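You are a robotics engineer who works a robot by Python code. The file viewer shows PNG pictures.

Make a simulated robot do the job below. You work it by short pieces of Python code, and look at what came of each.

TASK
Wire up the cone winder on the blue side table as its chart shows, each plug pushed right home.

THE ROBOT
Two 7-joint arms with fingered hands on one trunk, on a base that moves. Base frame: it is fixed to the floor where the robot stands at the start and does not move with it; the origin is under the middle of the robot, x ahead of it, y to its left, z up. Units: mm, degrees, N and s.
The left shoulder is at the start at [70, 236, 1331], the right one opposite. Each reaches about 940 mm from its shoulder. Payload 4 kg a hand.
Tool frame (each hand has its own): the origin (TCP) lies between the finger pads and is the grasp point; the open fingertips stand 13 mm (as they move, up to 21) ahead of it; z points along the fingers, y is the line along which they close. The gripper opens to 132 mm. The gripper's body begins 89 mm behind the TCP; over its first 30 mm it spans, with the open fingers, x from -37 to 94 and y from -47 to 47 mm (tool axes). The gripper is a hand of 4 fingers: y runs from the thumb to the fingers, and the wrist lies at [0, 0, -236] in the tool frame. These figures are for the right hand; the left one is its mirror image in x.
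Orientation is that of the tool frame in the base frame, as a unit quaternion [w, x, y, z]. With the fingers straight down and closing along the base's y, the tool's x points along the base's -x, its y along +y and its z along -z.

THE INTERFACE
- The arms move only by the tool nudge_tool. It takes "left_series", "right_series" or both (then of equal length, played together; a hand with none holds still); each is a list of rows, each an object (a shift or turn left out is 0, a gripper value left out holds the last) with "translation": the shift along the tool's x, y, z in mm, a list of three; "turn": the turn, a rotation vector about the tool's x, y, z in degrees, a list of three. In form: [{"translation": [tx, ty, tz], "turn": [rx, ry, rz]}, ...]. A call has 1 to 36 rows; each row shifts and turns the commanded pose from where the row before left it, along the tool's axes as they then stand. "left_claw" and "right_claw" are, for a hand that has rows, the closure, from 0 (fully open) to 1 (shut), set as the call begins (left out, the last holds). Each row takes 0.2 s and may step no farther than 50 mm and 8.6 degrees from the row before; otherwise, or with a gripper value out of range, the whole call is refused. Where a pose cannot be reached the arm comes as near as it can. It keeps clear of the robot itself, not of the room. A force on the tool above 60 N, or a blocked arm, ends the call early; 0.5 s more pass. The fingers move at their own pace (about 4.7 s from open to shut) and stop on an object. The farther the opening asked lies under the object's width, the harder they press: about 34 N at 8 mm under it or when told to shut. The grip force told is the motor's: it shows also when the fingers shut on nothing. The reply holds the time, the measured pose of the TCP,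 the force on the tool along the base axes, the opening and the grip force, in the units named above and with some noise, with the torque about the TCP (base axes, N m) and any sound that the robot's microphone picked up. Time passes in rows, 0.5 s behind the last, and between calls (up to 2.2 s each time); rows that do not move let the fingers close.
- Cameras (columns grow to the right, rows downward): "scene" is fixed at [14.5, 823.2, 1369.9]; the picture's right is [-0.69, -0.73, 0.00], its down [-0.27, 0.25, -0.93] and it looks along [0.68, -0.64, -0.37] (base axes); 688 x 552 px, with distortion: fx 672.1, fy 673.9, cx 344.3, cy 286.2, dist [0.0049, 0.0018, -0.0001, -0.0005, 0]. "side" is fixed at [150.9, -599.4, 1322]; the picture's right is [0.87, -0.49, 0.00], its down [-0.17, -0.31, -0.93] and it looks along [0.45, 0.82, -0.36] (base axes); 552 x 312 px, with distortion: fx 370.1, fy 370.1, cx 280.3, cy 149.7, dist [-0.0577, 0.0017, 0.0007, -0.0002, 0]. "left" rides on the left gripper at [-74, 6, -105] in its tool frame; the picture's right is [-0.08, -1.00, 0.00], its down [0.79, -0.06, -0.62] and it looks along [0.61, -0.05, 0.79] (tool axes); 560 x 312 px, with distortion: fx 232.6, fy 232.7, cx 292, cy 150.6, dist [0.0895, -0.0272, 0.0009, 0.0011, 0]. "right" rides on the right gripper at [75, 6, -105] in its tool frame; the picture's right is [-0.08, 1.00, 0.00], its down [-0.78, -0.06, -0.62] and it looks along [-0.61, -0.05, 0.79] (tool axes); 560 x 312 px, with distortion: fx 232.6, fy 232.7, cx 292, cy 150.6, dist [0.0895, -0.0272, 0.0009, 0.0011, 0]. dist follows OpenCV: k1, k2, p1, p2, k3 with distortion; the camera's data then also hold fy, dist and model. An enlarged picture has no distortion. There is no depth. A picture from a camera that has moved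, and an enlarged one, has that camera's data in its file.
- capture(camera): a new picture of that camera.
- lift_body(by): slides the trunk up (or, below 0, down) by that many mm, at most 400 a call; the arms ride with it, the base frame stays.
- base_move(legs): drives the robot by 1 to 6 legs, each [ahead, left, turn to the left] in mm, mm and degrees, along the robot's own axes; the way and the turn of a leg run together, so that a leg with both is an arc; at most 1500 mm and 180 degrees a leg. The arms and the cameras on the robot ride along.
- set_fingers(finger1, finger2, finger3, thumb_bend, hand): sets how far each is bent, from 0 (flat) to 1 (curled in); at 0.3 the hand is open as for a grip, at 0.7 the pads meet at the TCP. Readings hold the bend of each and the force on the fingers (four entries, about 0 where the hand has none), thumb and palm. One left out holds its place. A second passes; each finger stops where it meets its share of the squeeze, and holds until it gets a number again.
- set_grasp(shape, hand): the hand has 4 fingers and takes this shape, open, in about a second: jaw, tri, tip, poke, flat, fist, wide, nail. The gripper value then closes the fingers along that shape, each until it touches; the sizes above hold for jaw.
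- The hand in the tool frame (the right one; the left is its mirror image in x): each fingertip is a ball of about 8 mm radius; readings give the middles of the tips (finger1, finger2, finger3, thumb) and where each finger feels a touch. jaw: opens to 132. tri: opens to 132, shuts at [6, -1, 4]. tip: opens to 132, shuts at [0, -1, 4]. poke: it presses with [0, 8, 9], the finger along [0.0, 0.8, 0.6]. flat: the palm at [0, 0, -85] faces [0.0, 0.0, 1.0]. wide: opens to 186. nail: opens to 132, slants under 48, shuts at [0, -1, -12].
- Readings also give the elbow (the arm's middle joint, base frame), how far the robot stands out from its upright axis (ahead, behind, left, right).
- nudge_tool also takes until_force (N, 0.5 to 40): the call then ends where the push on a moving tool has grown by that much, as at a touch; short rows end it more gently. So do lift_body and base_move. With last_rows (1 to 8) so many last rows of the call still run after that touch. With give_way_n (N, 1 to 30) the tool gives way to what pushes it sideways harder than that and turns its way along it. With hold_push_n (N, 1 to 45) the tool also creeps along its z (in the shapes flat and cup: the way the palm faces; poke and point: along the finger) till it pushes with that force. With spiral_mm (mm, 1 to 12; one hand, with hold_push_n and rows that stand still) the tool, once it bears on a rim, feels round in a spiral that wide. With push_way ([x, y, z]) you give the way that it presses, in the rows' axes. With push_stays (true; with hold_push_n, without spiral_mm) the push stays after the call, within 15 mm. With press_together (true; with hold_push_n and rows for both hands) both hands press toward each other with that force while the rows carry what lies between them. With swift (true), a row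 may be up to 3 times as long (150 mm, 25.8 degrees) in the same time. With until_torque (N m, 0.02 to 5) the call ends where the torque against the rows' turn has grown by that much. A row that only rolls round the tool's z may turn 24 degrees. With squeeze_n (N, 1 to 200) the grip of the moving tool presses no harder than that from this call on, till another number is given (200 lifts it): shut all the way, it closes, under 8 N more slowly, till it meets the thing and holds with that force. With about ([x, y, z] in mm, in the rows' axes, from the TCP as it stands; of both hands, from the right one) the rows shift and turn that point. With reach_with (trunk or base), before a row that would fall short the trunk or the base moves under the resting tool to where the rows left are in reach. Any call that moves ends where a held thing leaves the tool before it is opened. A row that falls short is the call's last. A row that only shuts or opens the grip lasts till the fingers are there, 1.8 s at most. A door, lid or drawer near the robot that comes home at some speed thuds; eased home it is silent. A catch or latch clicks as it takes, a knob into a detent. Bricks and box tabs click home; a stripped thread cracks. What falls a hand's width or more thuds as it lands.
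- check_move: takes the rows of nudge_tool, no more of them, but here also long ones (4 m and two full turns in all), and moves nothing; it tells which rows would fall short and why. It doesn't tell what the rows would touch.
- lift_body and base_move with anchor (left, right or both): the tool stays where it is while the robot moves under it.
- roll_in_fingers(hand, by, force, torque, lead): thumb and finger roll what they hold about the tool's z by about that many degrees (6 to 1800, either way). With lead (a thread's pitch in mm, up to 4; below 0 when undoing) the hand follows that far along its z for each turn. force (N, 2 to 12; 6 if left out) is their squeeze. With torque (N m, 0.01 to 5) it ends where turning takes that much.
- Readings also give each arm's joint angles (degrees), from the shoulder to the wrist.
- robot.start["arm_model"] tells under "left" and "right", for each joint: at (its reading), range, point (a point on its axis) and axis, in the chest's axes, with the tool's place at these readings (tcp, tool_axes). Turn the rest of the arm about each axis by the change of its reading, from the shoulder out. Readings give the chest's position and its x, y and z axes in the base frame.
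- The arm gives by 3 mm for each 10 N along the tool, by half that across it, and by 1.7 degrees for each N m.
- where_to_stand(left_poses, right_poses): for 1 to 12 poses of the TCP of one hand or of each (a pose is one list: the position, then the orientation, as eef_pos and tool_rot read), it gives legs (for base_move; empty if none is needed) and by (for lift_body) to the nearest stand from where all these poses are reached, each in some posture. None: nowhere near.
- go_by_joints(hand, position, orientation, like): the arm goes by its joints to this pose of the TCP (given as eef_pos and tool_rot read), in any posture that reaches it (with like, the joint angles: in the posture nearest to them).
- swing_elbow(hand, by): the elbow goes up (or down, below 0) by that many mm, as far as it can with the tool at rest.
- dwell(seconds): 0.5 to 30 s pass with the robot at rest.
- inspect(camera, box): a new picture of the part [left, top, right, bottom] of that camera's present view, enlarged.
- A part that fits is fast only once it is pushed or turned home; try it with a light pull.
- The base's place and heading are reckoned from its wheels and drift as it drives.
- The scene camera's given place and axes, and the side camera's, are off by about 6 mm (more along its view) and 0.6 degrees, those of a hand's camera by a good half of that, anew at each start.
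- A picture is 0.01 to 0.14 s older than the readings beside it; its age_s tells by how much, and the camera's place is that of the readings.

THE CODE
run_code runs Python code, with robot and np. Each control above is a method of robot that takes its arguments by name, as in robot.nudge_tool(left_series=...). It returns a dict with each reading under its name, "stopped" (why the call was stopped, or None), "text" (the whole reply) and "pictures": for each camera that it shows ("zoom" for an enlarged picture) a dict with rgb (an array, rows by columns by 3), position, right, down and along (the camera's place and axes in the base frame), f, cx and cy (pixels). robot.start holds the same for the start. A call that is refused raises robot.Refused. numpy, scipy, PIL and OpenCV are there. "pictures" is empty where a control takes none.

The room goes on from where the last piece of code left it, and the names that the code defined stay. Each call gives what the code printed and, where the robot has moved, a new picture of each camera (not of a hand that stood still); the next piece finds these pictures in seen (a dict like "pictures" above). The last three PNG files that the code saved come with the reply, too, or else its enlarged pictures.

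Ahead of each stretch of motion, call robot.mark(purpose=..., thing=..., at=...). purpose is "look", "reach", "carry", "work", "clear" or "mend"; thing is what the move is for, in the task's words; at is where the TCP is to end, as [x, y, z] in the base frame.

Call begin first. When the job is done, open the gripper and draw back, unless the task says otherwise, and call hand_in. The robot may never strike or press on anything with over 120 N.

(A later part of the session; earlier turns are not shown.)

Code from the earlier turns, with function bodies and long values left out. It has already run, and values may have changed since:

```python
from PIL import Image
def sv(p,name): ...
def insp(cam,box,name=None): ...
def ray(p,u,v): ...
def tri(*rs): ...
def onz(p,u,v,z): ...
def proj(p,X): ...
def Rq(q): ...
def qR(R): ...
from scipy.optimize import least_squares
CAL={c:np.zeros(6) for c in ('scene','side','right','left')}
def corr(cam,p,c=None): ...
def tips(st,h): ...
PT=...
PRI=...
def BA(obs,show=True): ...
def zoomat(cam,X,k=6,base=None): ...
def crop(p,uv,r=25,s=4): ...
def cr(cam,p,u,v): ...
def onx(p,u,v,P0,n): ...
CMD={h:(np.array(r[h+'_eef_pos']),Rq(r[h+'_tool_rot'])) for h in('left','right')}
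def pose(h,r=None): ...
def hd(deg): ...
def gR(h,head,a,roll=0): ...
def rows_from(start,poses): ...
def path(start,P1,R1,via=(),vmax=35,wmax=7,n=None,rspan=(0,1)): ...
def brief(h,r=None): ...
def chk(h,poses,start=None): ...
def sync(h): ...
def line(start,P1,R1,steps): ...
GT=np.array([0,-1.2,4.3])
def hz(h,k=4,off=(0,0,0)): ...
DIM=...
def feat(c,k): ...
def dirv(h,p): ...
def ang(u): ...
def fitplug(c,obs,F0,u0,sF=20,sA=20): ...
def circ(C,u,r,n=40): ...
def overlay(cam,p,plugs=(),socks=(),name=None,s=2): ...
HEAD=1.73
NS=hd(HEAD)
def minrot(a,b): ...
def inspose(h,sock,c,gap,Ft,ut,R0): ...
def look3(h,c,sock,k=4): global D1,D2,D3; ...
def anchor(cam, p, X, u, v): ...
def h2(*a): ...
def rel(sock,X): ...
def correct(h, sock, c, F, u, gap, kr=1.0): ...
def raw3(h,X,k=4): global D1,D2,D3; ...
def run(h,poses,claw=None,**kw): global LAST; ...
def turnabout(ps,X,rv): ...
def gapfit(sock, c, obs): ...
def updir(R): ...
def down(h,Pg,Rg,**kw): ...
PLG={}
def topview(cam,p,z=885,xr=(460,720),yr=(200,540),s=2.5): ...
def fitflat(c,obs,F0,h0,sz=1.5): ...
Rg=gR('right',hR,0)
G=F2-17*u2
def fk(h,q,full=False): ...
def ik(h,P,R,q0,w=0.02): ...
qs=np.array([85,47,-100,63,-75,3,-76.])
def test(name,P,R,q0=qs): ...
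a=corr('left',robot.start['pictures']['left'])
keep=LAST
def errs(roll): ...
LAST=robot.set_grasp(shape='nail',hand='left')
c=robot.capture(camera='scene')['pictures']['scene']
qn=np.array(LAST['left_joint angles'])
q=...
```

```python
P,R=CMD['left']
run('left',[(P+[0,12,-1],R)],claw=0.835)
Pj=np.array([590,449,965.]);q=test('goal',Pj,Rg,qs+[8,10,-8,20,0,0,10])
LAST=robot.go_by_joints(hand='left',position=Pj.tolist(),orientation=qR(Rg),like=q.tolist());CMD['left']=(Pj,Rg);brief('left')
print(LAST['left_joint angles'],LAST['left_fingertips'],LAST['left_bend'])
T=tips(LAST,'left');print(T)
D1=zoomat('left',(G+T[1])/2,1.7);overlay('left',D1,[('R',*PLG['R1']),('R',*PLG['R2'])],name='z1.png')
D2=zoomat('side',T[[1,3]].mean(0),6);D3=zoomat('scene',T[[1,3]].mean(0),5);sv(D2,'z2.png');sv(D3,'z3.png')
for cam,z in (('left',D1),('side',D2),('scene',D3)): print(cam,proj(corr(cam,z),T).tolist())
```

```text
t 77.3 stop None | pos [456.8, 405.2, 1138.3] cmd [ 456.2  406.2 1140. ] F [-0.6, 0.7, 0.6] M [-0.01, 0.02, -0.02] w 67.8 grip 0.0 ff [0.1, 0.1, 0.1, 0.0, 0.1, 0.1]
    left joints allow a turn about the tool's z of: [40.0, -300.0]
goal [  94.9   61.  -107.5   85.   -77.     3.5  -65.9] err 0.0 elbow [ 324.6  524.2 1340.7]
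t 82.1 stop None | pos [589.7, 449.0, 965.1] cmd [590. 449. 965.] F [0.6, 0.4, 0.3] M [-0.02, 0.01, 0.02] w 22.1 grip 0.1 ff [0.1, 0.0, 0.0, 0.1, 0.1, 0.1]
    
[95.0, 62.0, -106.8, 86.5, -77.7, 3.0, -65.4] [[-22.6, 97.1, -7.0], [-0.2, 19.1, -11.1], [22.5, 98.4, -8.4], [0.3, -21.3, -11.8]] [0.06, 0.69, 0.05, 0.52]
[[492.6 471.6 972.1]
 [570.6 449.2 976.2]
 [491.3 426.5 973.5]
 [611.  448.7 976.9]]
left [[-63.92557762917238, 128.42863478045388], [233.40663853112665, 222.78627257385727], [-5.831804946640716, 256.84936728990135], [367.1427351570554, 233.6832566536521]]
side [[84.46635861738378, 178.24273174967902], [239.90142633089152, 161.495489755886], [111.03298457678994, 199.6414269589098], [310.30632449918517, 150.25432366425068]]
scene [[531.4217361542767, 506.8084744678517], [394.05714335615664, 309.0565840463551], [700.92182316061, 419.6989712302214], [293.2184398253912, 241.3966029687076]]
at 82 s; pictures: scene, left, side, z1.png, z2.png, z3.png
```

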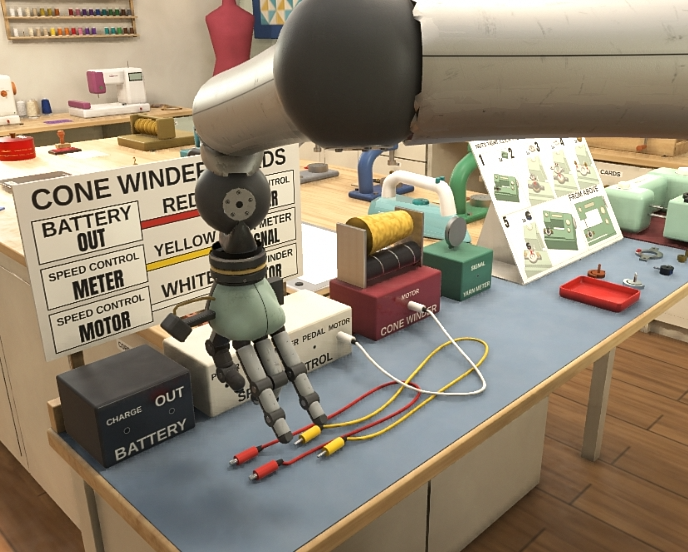

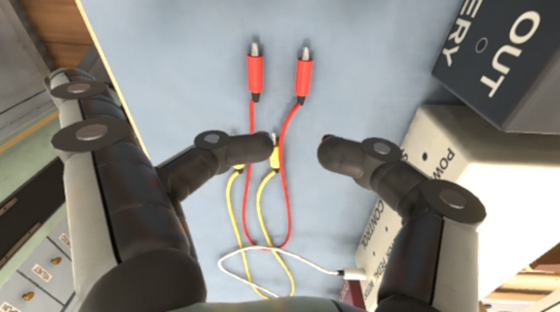

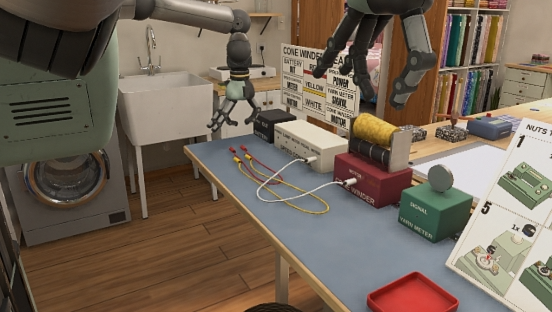

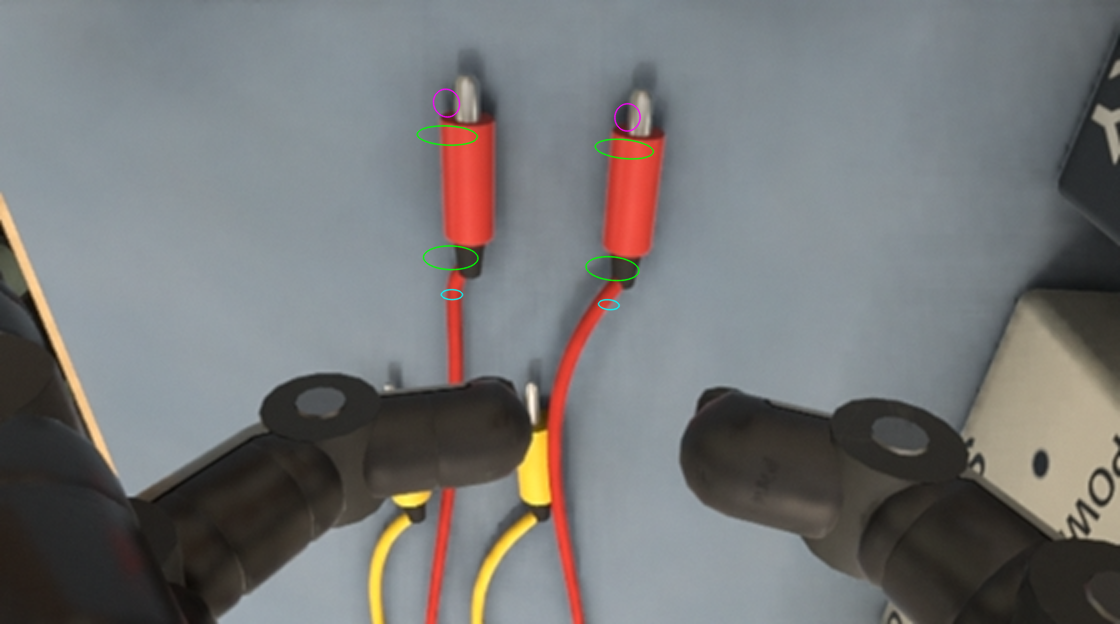

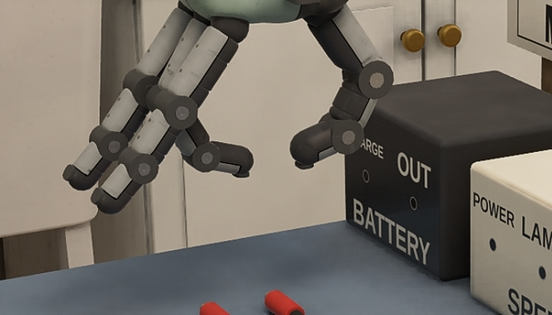

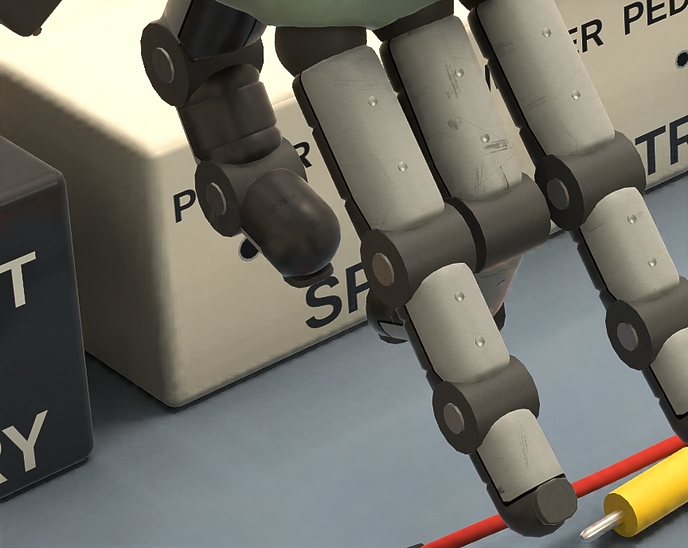

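```python
Lf=seen['left']
LO=[]
for n,(s_,f_,r_) in {'R1':((641,103),(638,132),(627,251)),'R2':((467,88),(468,119),(468,239))}.items():
    F,u=PLG[n]
    for k,uv in zip('sfr',(s_,f_,r_)): LO.append((D1,F+u*feat('R',k),*h2(*uv),1.0))
LO+=[(D1,PT['POWER'],*h2(1041,463),.7),(Lf,PT['OUT'],482,45.5,.6),(Lf,PT['SMOTOR']-NS*29,345,273.5,1)]
LT=[(D1,T[1],*h2(481,432),2),(D1,T[3],*h2(738,452),2)]
FX=[('side',D2,T[1],238,161,1.5),('side',D2,T[3],306,150,1.5),('side',D2,T[0],81,176,1.5),('side',D2,T[2],109,198,1.5),('scene',D3,T[3],298,238,3),('scene',D3,T[0],535,505,3)]
def calL():
    global OFF
    def res(x):
        c,o=x[:6],x[6:];r=[]
        for p,X,u,v,s in LO: r.append((proj(corr('left',p,c),X-o)-[u,v])/s)
        for p,X,u,v,s in LT: r.append((proj(corr('left',p,c),X)-[u,v])/s)
        for cam,p,X,u,v,s in FX: r.append((proj(corr(cam,p),X+o)-[u,v])/s)
        return np.concatenate(r+[c/PRI['left'],o/3])
    s=least_squares(res,np.zeros(9));CAL['left']=s.x[:6];OFF=s.x[6:];print(np.round(s.x,2).tolist(),s.fun)
calL()
```

```text
[-1.17, 2.05, -1.38, -0.27, -0.18, -0.21, -1.76, -0.64, 1.22] [ 1.5 -0.6  1.2  0.5  0.   0.9 -1.  -0.5 -1.3  0.  -0.4  1.2  1.2  0.6
 -1.5 -0.5 -1.  -0.9 -0.5 -1.   1.3 -0.3 -0.5 -0.6  1.2 -0.8  0.3  0.5
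 -0.7  0.1  0.5  0.2  1.3 -0.3 -0.5  0.9 -0.3 -1.1 -0.7 -0.9 -0.6 -0.2
  0.4]
at 82 s; pictures: none, as the robot has not moved
```

```python
LAST=robot.set_grasp(shape='tip',hand='left')
F2,u2=PLG['R1'];Rg=gR('right',89.6,27)
G=F2-16.5*u2;G[2]=892.5;Pg=G-OFF-Rg@GT;pre=Pg+[0,0,24]
robot.mark(purpose='reach',thing='first plug of the red lead',at=Pg.round().tolist())
run('left',path(CMD['left'],pre,Rg,n=13,via=[pre+[0,0,35]]),claw=0.84)
T=tips(LAST,'left');print(LAST['left_fingertips'],T+OFF,G)
def wl(p):
    q=dict(p);q['position']=np.array(p['position'])+OFF;return q
D1=wl(zoomat('left',(G+T[1])/2+[9,0,0],2.5));overlay('left',D1,[('R',*PLG['R1']),('R',*PLG['R2'])],name='z1.png')
D2=zoomat('side',G+[0,0,15],6);sv(D2,'z2.png')
for cam,z in (('left',D1),('side',D2)): print(cam,proj(corr(cam,z),T+OFF))
```

```text
t 86.1 stop None | pos [595.8, 448.0, 920.8] cmd [595.3 448.9 919.1] F [0.3, 0.2, -0.4] M [-0.01, 0.03, 0.0] w 21.5 grip 0.0 ff [0.1, 0.1, 0.1, 0.1, 0.1, 0.1]
    left joints allow a turn about the tool's z of: [130.0, -220.0]
[[-23.0, 99.7, -9.7], [-0.4, 17.7, 5.2], [23.0, 102.0, -12.5], [0.6, -18.5, 2.5]] [[494.5 463.8 941.5]
 [576.3 450.1 917.6]
 [492.  421.5 923.1]
 [612.5 447.9 919.5]] [594.8 450.2 892.5]
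left [[-266.3   61.7]
 [ 206.   154.1]
 [-183.8  260.1]
 [ 364.5  175.3]]
side [[ 89.8 117.8]
 [246.9 143.9]
 [114.7 176.4]
 [310.  131.6]]
at 86 s; pictures: scene, left, side, z1.png, z2.png
```

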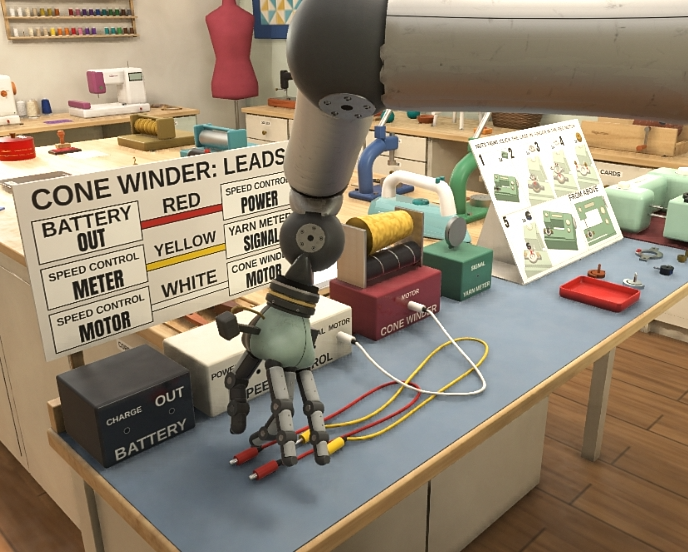

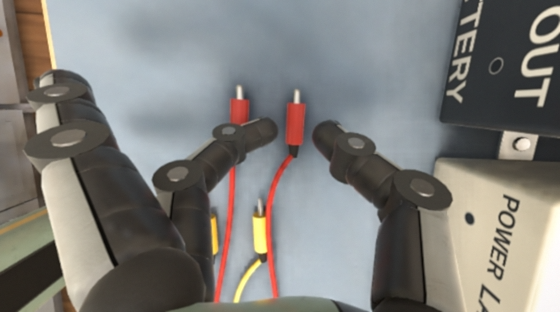

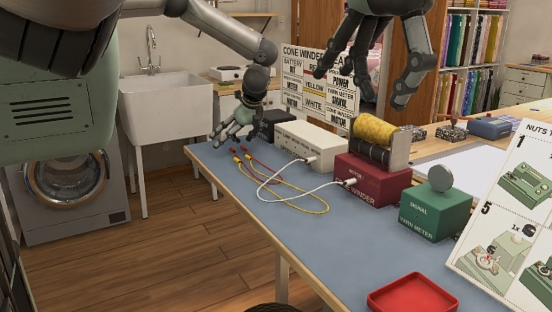

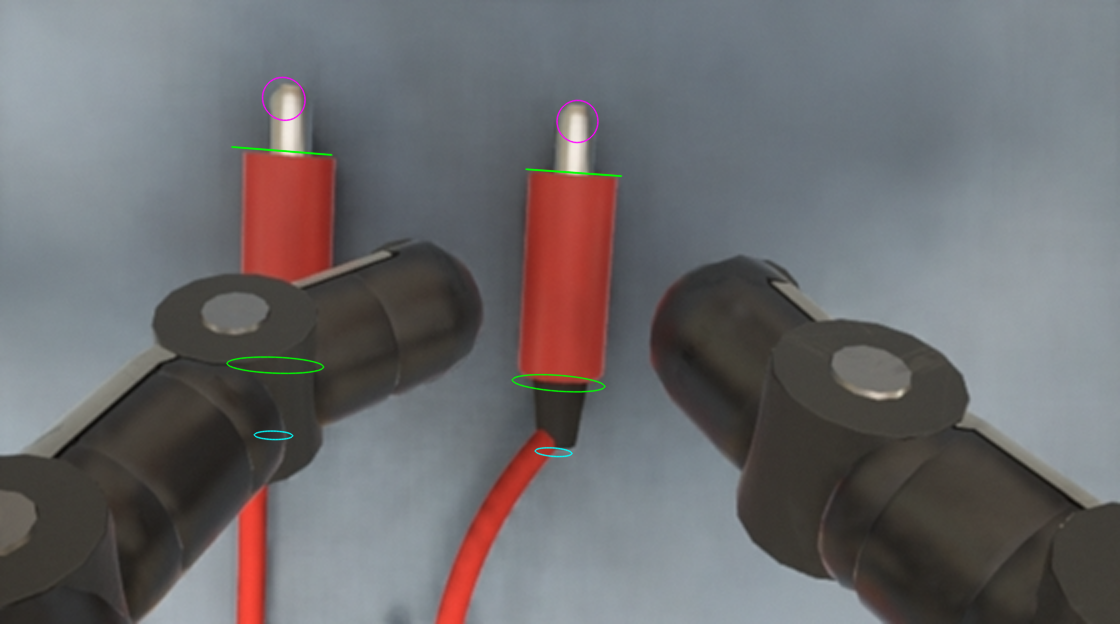

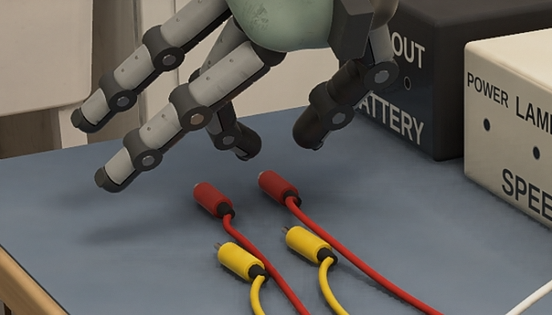

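```python
DIM['R'].update(L=28.3,r=6.0)
down('left',Pg+[.3,0,0],Rg)
P,R=CMD['left']
run('left',[(P+[0,0,-1.2],R)]+[(P+[0,0,-2.0],R)]*3,claw=1.0,squeeze_n=10)
print(tips(LAST,'left')+OFF,LAST['left_fingertips'])
K0=insp('left',[240,85,350,165],'z1.png');D2=zoomat('side',G+[0,0,15],6);sv(D2,'z2.png');D3=zoomat('scene',G,6);sv(D3,'z3.png')
```

```text
t 88.4 stop stopped in row 8 (left hand): the force on the tool changed by as much as was asked; the commanded pose now lies on the row's line, as far along as the tool got | pos [595.4, 448.3, 896.3] cmd [595.6 448.9 896.3] F [0.0, -0.2, 0.8] M [0.03, -0.03, 0.0] w 21.5 grip 0.0 ff [0.0, 0.0, 0.1, 0.0, 0.3, 0.1]
    left joints allow a turn about the tool's z of: [130.0, -220.0] / stopped in row 8 (left hand): the force on the tool changed by as much as was asked; the commanded pose now lies on the row's line, as far along as the tool got
[[493.  464.7 917.7]
 [576.7 450.9 891.6]
 [493.1 423.3 896.7]
 [616.1 449.  893.5]]
t 89.6 stop None | pos [596.7, 449.1, 895.6] cmd [595.6 448.9 894.3] F [1.6, -0.4, 4.8] M [-0.02, -0.15, 0.0] w 5.9 grip 5.7 ff [0.0, 3.3, 0.0, 0.0, 8.2, 0.1]
    left_mean force: [1.64, -0.11, 5.3] / left_touch: [-, [1.0, 3.1, 7.0], -, [3.8, -12.3, 11.3]] / right_mean force: [0.06, 0.3, 0.25] / left joints allow a turn about the tool's z of: [130.0, -220.0]
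[[493.9 464.7 916.3]
 [586.2 450.5 892.9]
 [493.8 424.  895.6]
 [609.3 449.8 893.5]] [[-22.8, 101.1, -11.0], [0.0, 8.8, 4.3], [22.9, 100.9, -11.0], [0.2, -14.3, 3.7]]
at 90 s; pictures: scene, left, side, z1.png, z2.png, z3.png
```

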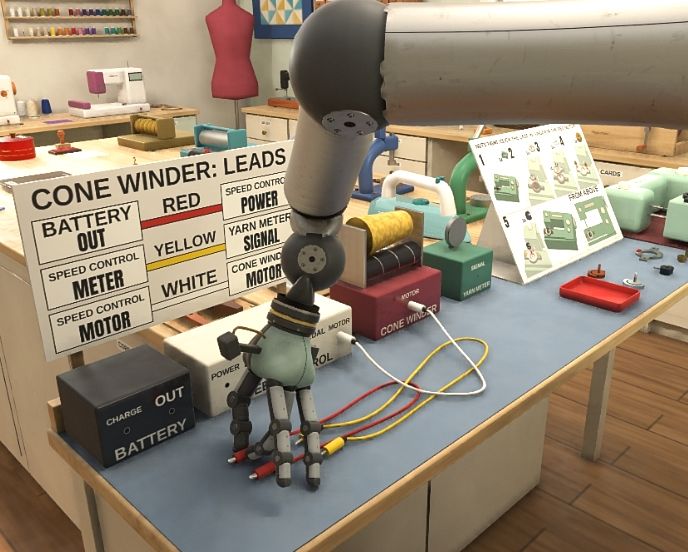

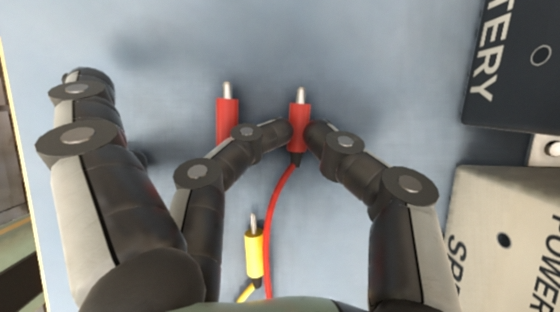

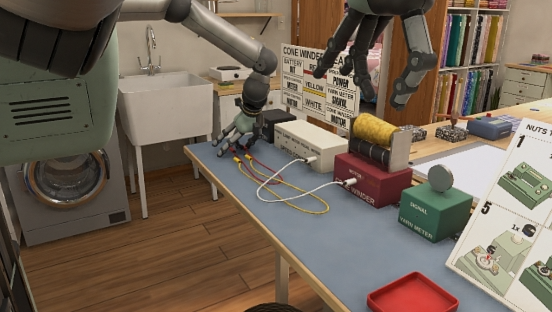

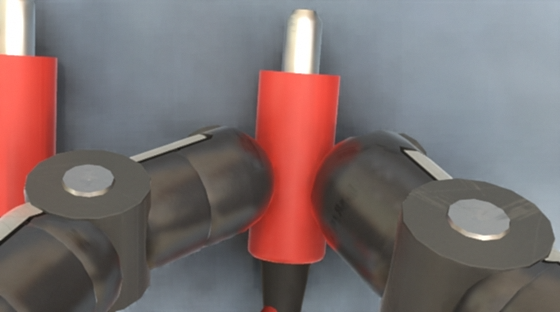

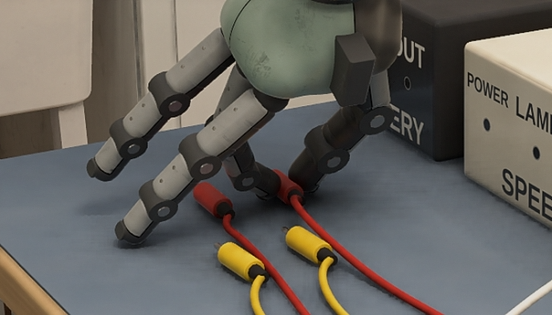

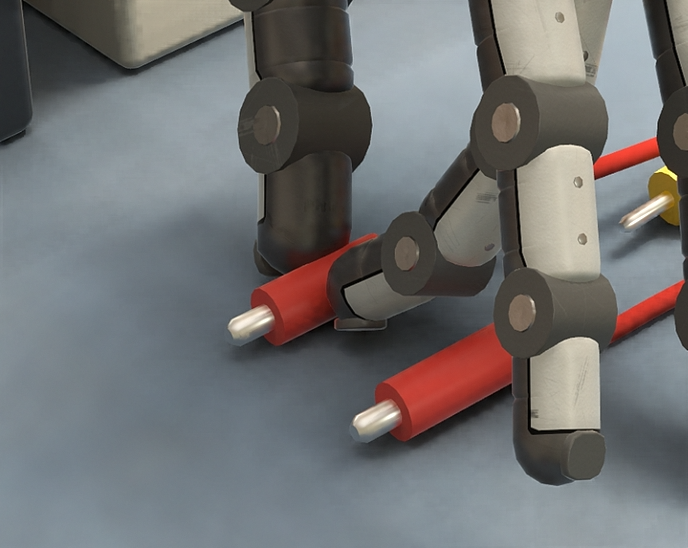

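```python
LAST=robot.set_fingers(finger1=0.02,finger3=0.02,finger2=0.74,thumb_bend=0.74,hand='left');brief('left');print(LAST['left_fingertips'])
K1=insp('left',[240,85,350,165])
robot.mark(purpose='carry',thing='red plug to the speed control POWER socket',at=[660,402,926])
P,R=CMD['left']
run('left',line((P,R),P+[0,0,24],R,[4,8,8]),squeeze_n=16)
K2=insp('left',[240,85,350,165])
Image.fromarray(np.vstack([K0['rgb'],K1['rgb'],K2['rgb']]).astype(np.uint8)).save('z1.png')
D2=zoomat('side',G+[0,0,22],6);sv(D2,'z2.png');D3=zoomat('scene',G+[0,0,22],6);sv(D3,'z3.png')
```

```text
t 91.0 stop None | pos [596.8, 449.3, 895.3] cmd [595.6 448.9 894.3] F [2.0, -0.1, 3.3] M [0.01, -0.04, 0.0] w 101.5 grip 6.9 ff [0.0, 5.4, 0.0, 0.0, 8.5, 0.0]
    left_mean force: [1.57, -0.3, 4.51] / left_touch: [-, [0.0, 4.3, 7.0], -, [1.7, -6.7, 7.5]] / right_mean force: [-0.19, -0.13, -0.18]
[[-23.8, 100.5, -11.6], [0.2, 9.7, 5.5], [23.5, 100.4, -10.7], [0.1, -12.2, 3.4]]
t 92.1 stop None | pos [594.5, 448.8, 916.4] cmd [595.6 448.9 918.3] F [0.6, 0.2, -0.6] M [0.03, -0.07, 0.0] w 99.7 grip 5.9 ff [0.1, 5.6, 0.0, 0.1, 5.2, 0.0]
    left_touch: [-, [0.7, 5.1, 7.3], -, [2.1, -5.0, 7.3]] / left joints allow a turn about the tool's z of: [130.0, -220.0]
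at 92 s; pictures: scene, left, side, z1.png, z2.png, z3.png
```

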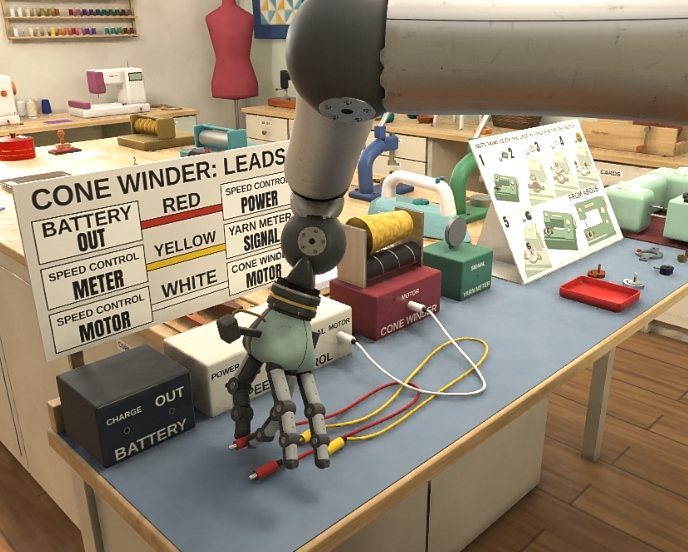

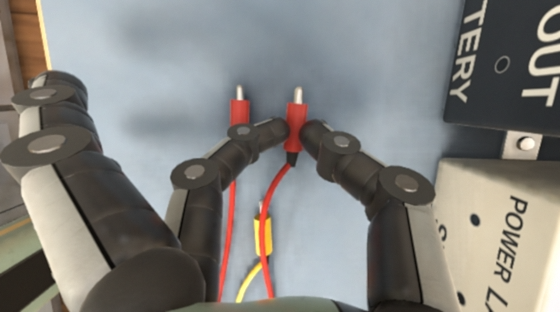

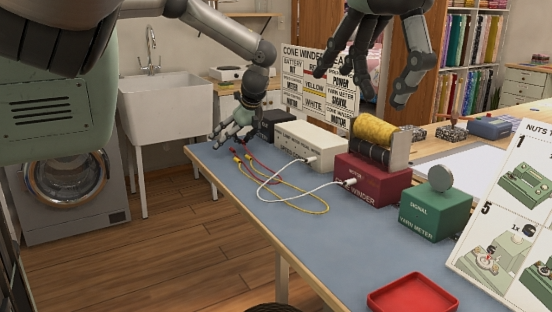

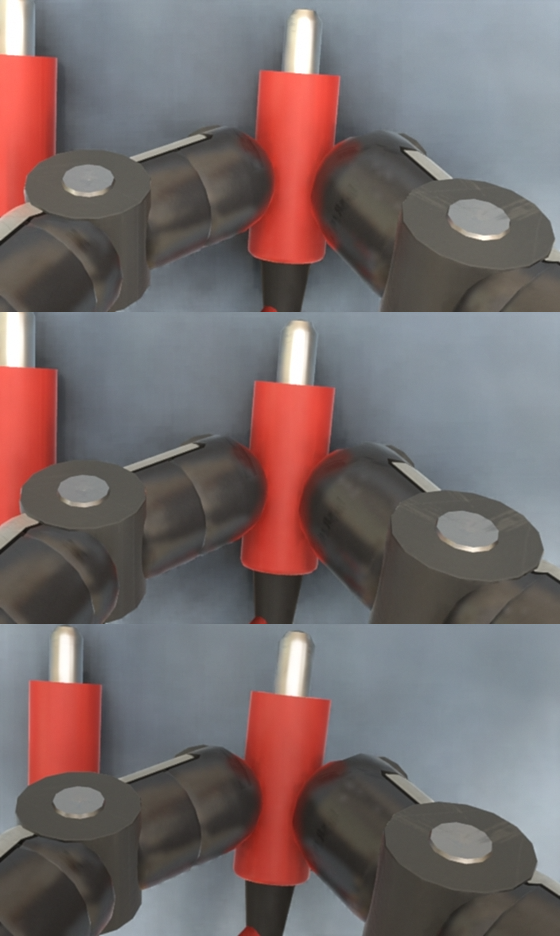

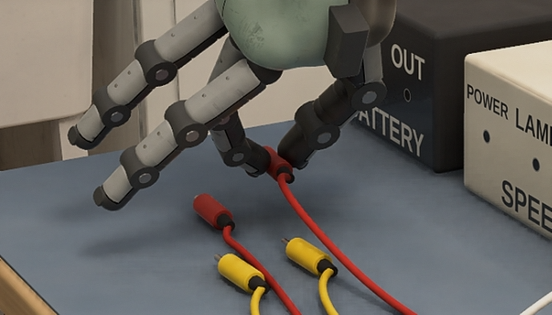

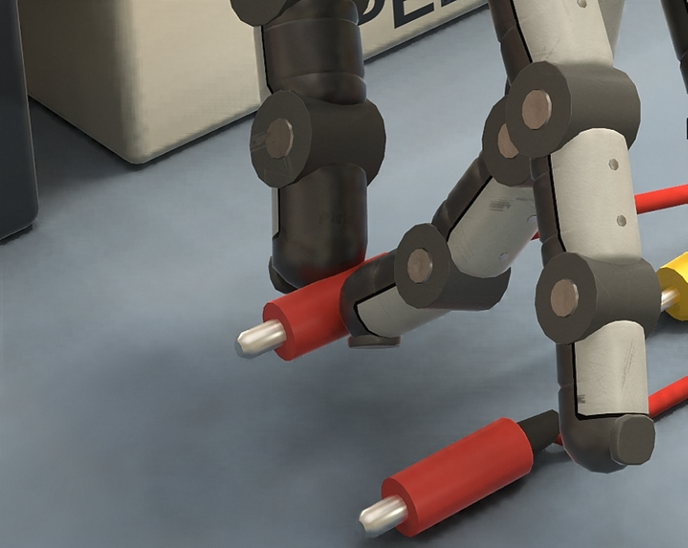

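```python
F,u=fitplug('R',[('left',wl(K2),'t',298,7,1),('left',wl(K2),'f',290.5,71,1),('left',wl(K2),'r',270,253,1),('scene',D3,'s',247,345,1.5),('scene',D3,'f',276,333,1),('side',D2,'r',281,171,1),('side',D2,'b',286,177,1)],F2+[0,0,21],u2)
P,R=pose('left');Ft,ut=R.T@(F-OFF-P),R.T@u;print(Ft,ut*100)
P1,R1=inspose('left','POWER','R',10,Ft,ut,gR('right',HEAD,27,25));P1=P1-OFF
P0=CMD['left'][0]
ps=path(CMD['left'],P1,R1,via=[P0+[8,-12,16],P1+[-35,0,6]],wmax=7,rspan=(0,.95))
print(len(ps));chk('left',ps+[(P1+NS*25,R1)])
robot.mark(purpose='carry',thing='red plug to the speed control POWER socket',at=P1.round().tolist())
run('left',ps)
def look3(h,c,sock,k=4):
    global D1,D2,D3
    P,R=pose(h);F=P+OFF+R@Ft;u=R@ut
    D1=wl(zoomat(h,F-OFF-u*3,k));D2=zoomat('side',F,6);D3=zoomat('scene',F,6)
    so=[(PT[sock],DIM[c]['pr']+.3)] if sock else []
    overlay(h,D1,[(c,F,u)],so,name='z1.png');overlay('side',D2,[(c,F,u)],so,name='z2.png')
    Image.fromarray(overlay('scene',D3,[(c,F,u)],so)[:800,:1100]).save('z3.png')
    print('expected front',F,ang(u))
look3('left','R','POWER',2.5)
```

```text
front [592.3 467.7 910.6] head,pitch [87.4  2.4] res [ 0.6 -3.   0.4 -0.5 -0.6  3.2 -0.1  0.3  1.   0.1 -0.3  0.9  1.4  1.4]
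[-14.3   0.6  15.1] [-90.9  -3.7  41.5]
18
every row is in reach
left fingertips at the last pose, as now bent (base frame): [[697.0, 486.0, 988.0], [689.0, 414.0, 927.0], [655.0, 493.0, 971.0], [689.0, 394.0, 920.0]]
t 95.9 stop None | pos [661.4, 399.8, 927.9] cmd [662.5 401.3 927.7] F [0.8, 0.1, 0.7] M [0.01, -0.01, 0.01] w 99.7 grip 5.1 ff [0.1, 5.7, 0.1, 0.1, 5.2, 0.0]
    left_touch: [-, [1.6, 4.6, 7.0], -, [1.9, -5.6, 6.9]] / left joints allow a turn about the tool's z of: [50.0, -320.0]
expected front [678.8 404.2 922.7] [1.7 0.2]
at 96 s; pictures: scene, left, side, z1.png, z2.png, z3.png
```

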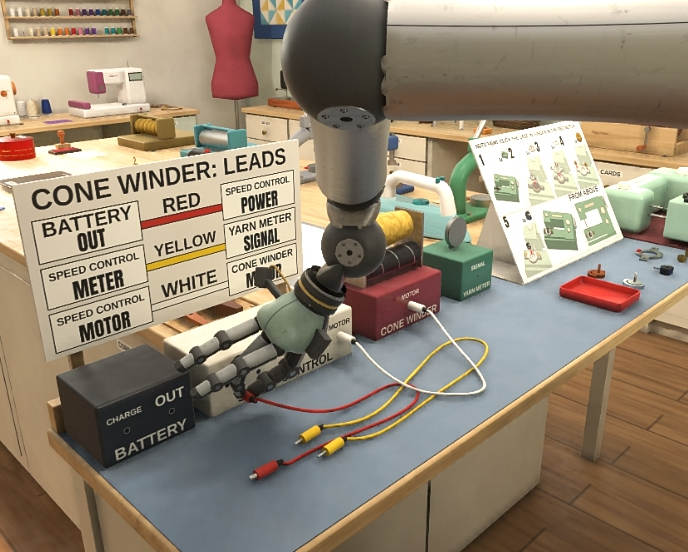

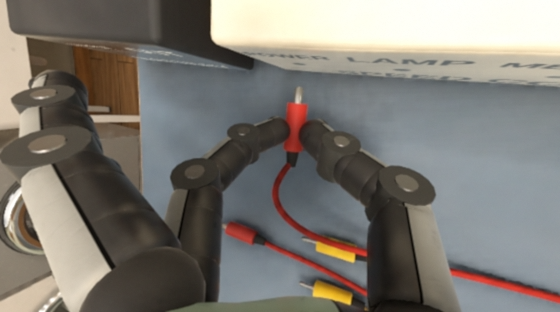

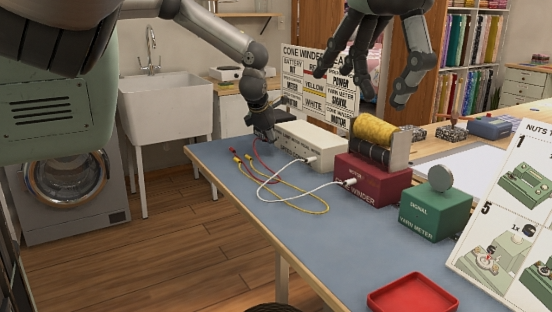

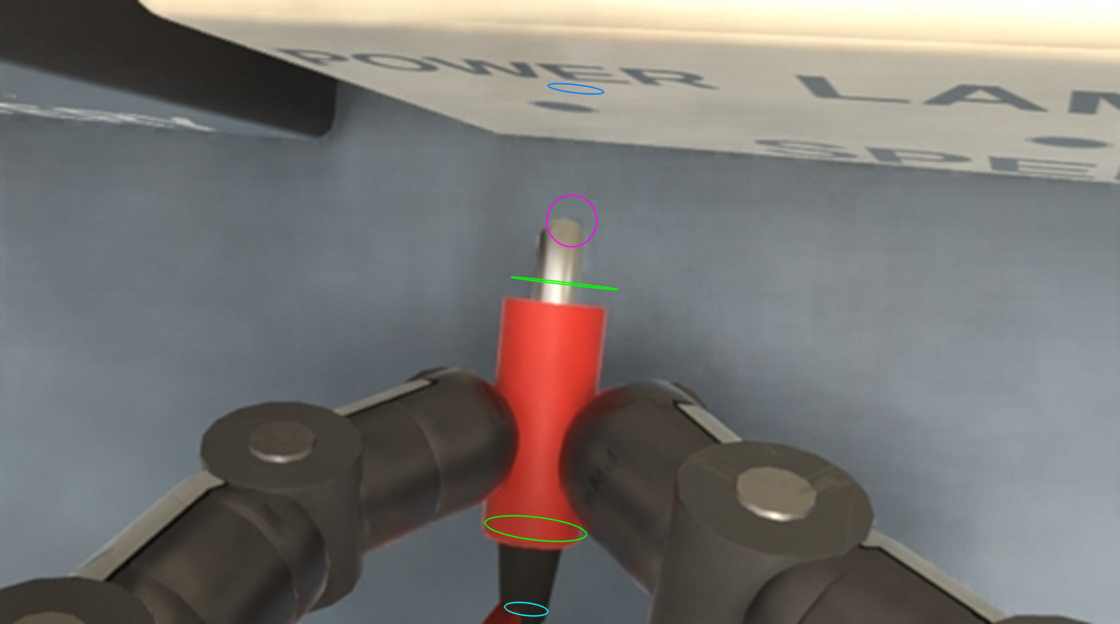

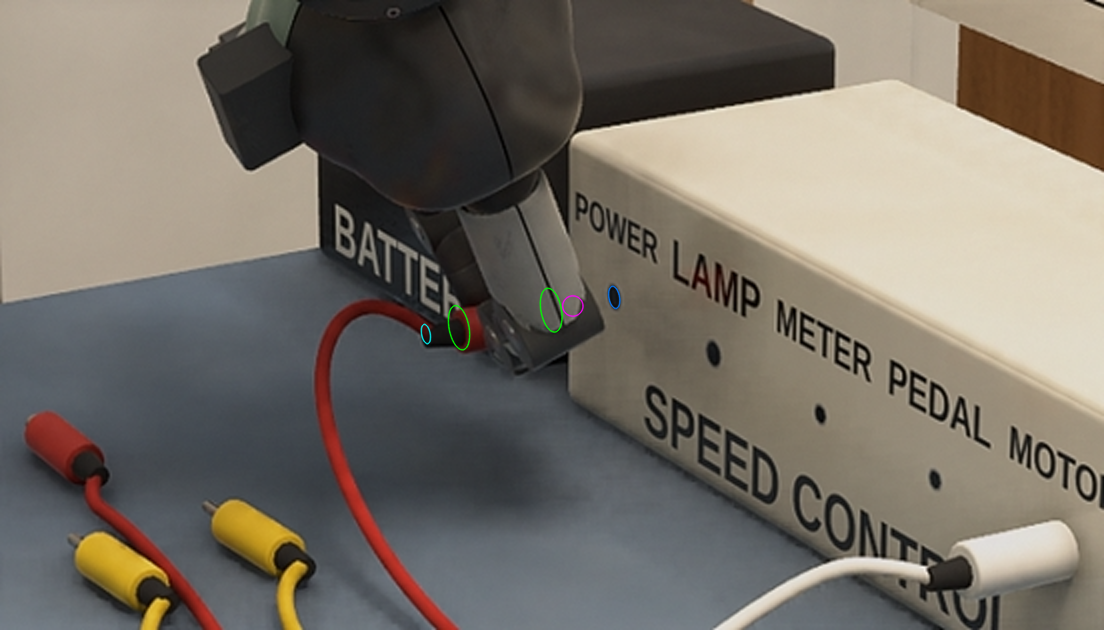

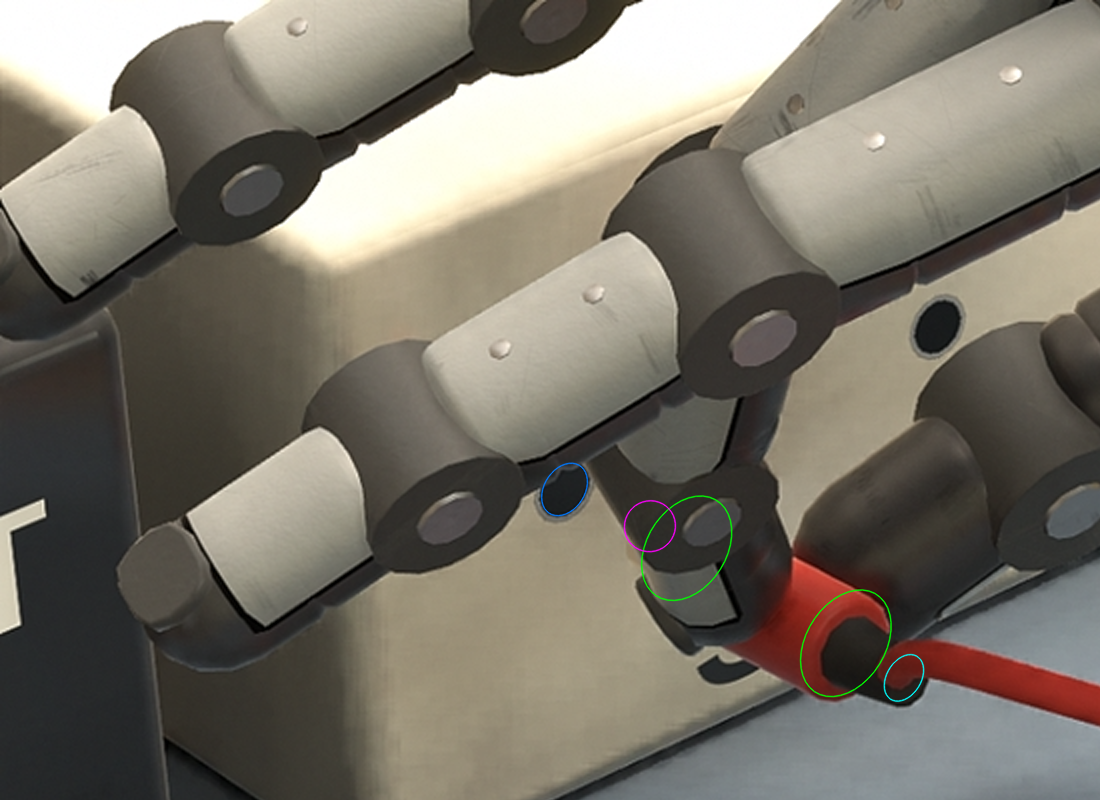

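```python
DIM['R'].update(L=27.5)
D1a=anchor('left',D1,PT['POWER'],*h2(567,106.5));print(proj(corr('left',D1a),PT['LAMP'])*2)
P,R=pose('left')
F,u=fitplug('R',[('left',D1a,'t',*h2(565,219),1),('left',D1a,'f',*h2(555,303),.7),('left',D1a,'r',*h2(533,537),.7),
('side',D2,'r',*h2(459,330),1),('side',D2,'b',*h2(426,336),1),
('scene',D3,'r',*h2(847,648),1.5),('scene',D3,'b',*h2(902,680),1.5)],P+OFF+R@Ft,R@ut,sA=1.5)
print('tip rel',rel('POWER',F+u*9.5));Ft,ut=R.T@(F-OFF-P),R.T@u
P1,R1=correct('left','POWER','R',F,u,2.5)
robot.mark(purpose='work',thing='push the red plug into the speed control POWER socket',at=(P1+NS*12).round().tolist())
run('left',line(CMD['left'],P1,R1,[1,1,.7]))
look3('left','R','POWER',3)
```

```text
left shift [ 1.9 -0.7 -0. ]
[1081.1  137.8]
front [678.3 404.6 921.7] head,pitch [ 2.8 -0.2] res [-0.2 -1.1  0.6  0.1 -0.7  0.9  0.5  0.1  0.6  0.2 -0.6  0.   0.8  0.5]
tip rel [-11.5  -0.9  -0.8]
t 96.8 stop None | pos [671.1, 402.1, 928.3] cmd [671.4 402.9 928.4] F [-0.7, -0.5, -0.1] M [-0.02, 0.0, 0.01] w 99.7 grip 5.5 ff [0.0, 5.6, 0.0, 0.1, 5.2, 0.1]
    left_touch: [-, [1.1, 5.0, 7.1], -, [2.2, -5.4, 7.1]] / left joints allow a turn about the tool's z of: [50.0, -320.0]
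expected front [688.1 406.6 922. ] [ 1.8 -0.3]
at 97 s; pictures: scene, left, side, z1.png, z2.png, z3.png
```

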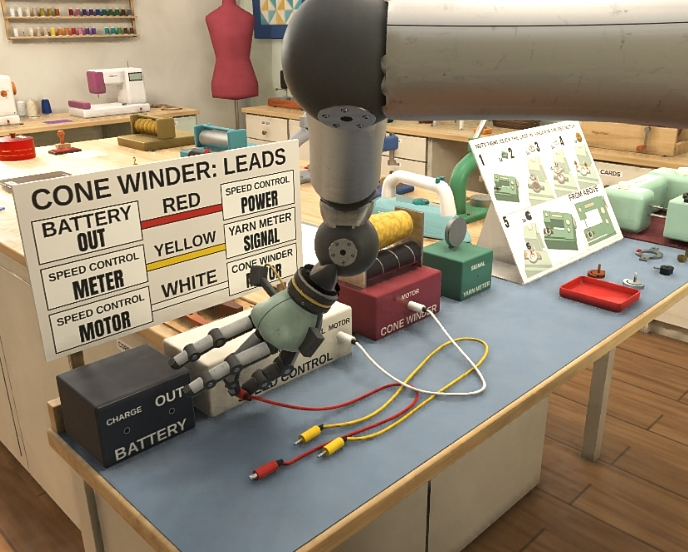

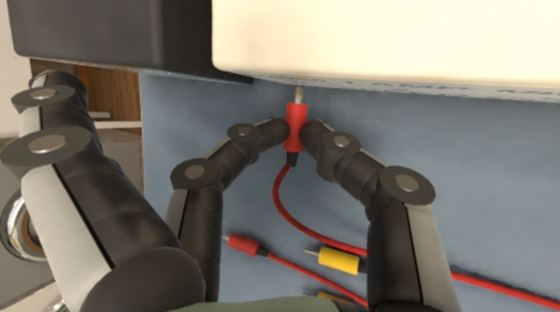

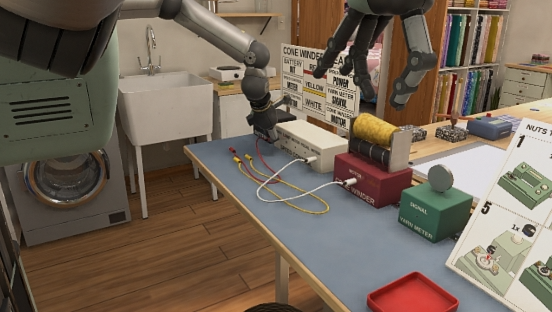

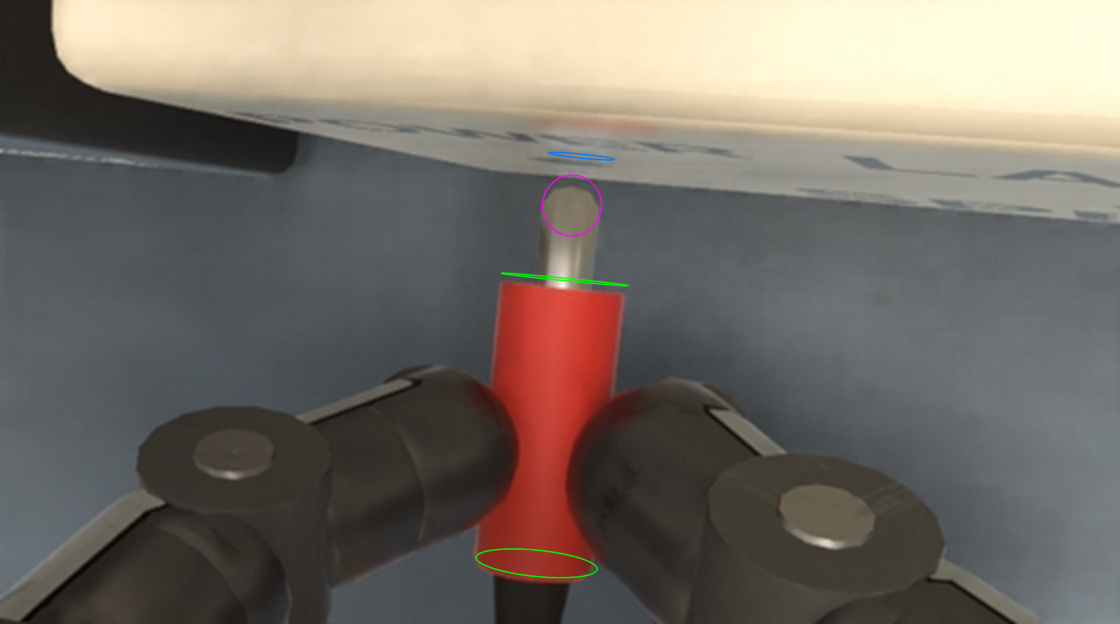

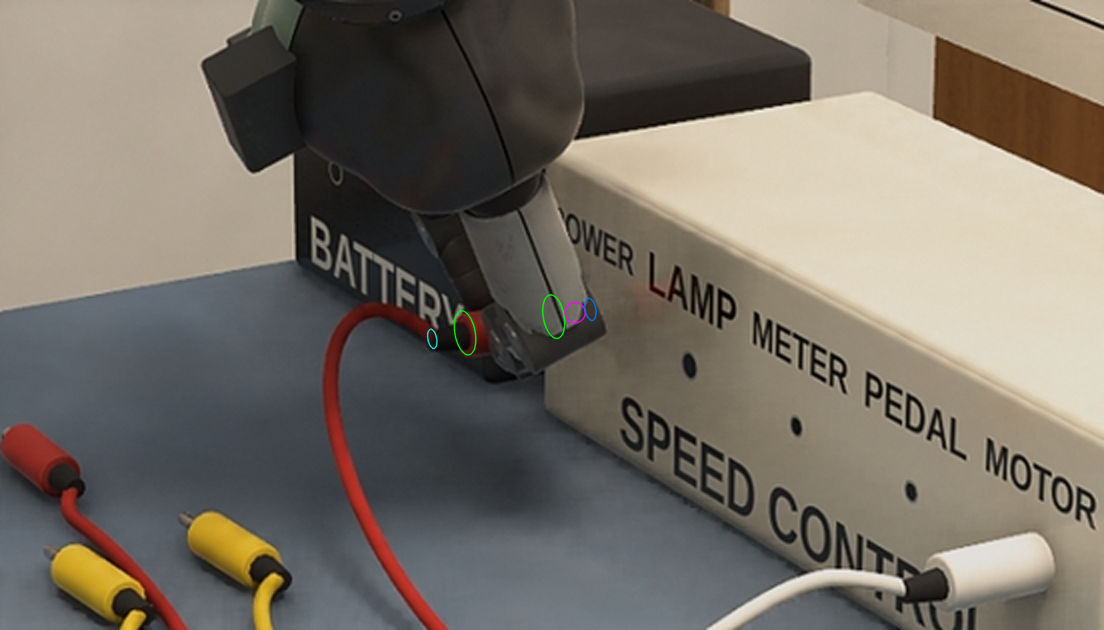

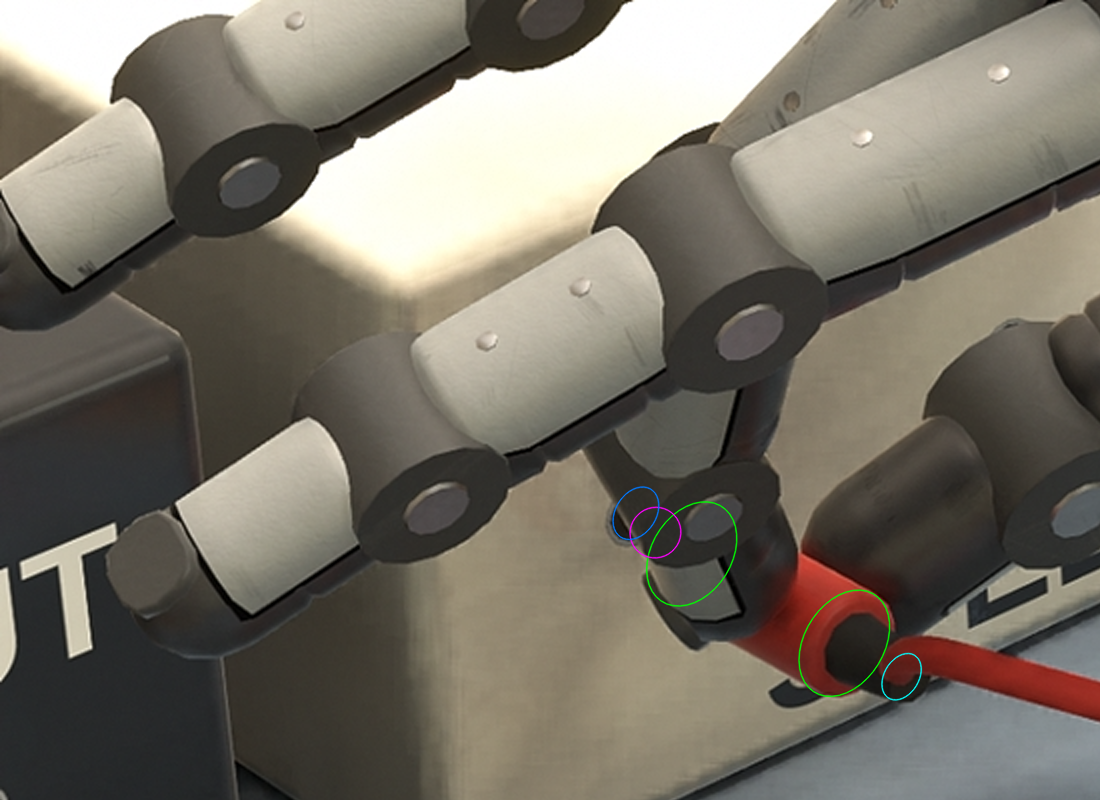

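```python
P,R=CMD['left']
run('left',[(P+NS*d,R) for d in [1.5,3,4.5,6,7,8,9,10,11,12,13]],until_force=3.2)
look3('left','R','POWER',3)
```

```text
t 97.9 stop stopped in row 5 (left hand): the held thing left the tool; the commanded pose is now the measured one | pos [676.1, 403.4, 928.5] cmd [676.4 403.1 928.4] F [-0.7, -0.4, 0.4] M [-0.02, 0.03, -0.01] w 96.4 grip 0.0 ff [0.1, 0.1, 0.1, 0.1, 0.1, 0.1]
    left joints allow a turn about the tool's z of: [50.0, -330.0] / stopped in row 5 (left hand): the held thing left the tool; the commanded pose is now the measured one
expected front [693.1 407.9 922.2] [ 1.8 -0.2]
at 98 s; pictures: scene, left, side, z1.png, z2.png, z3.png
```

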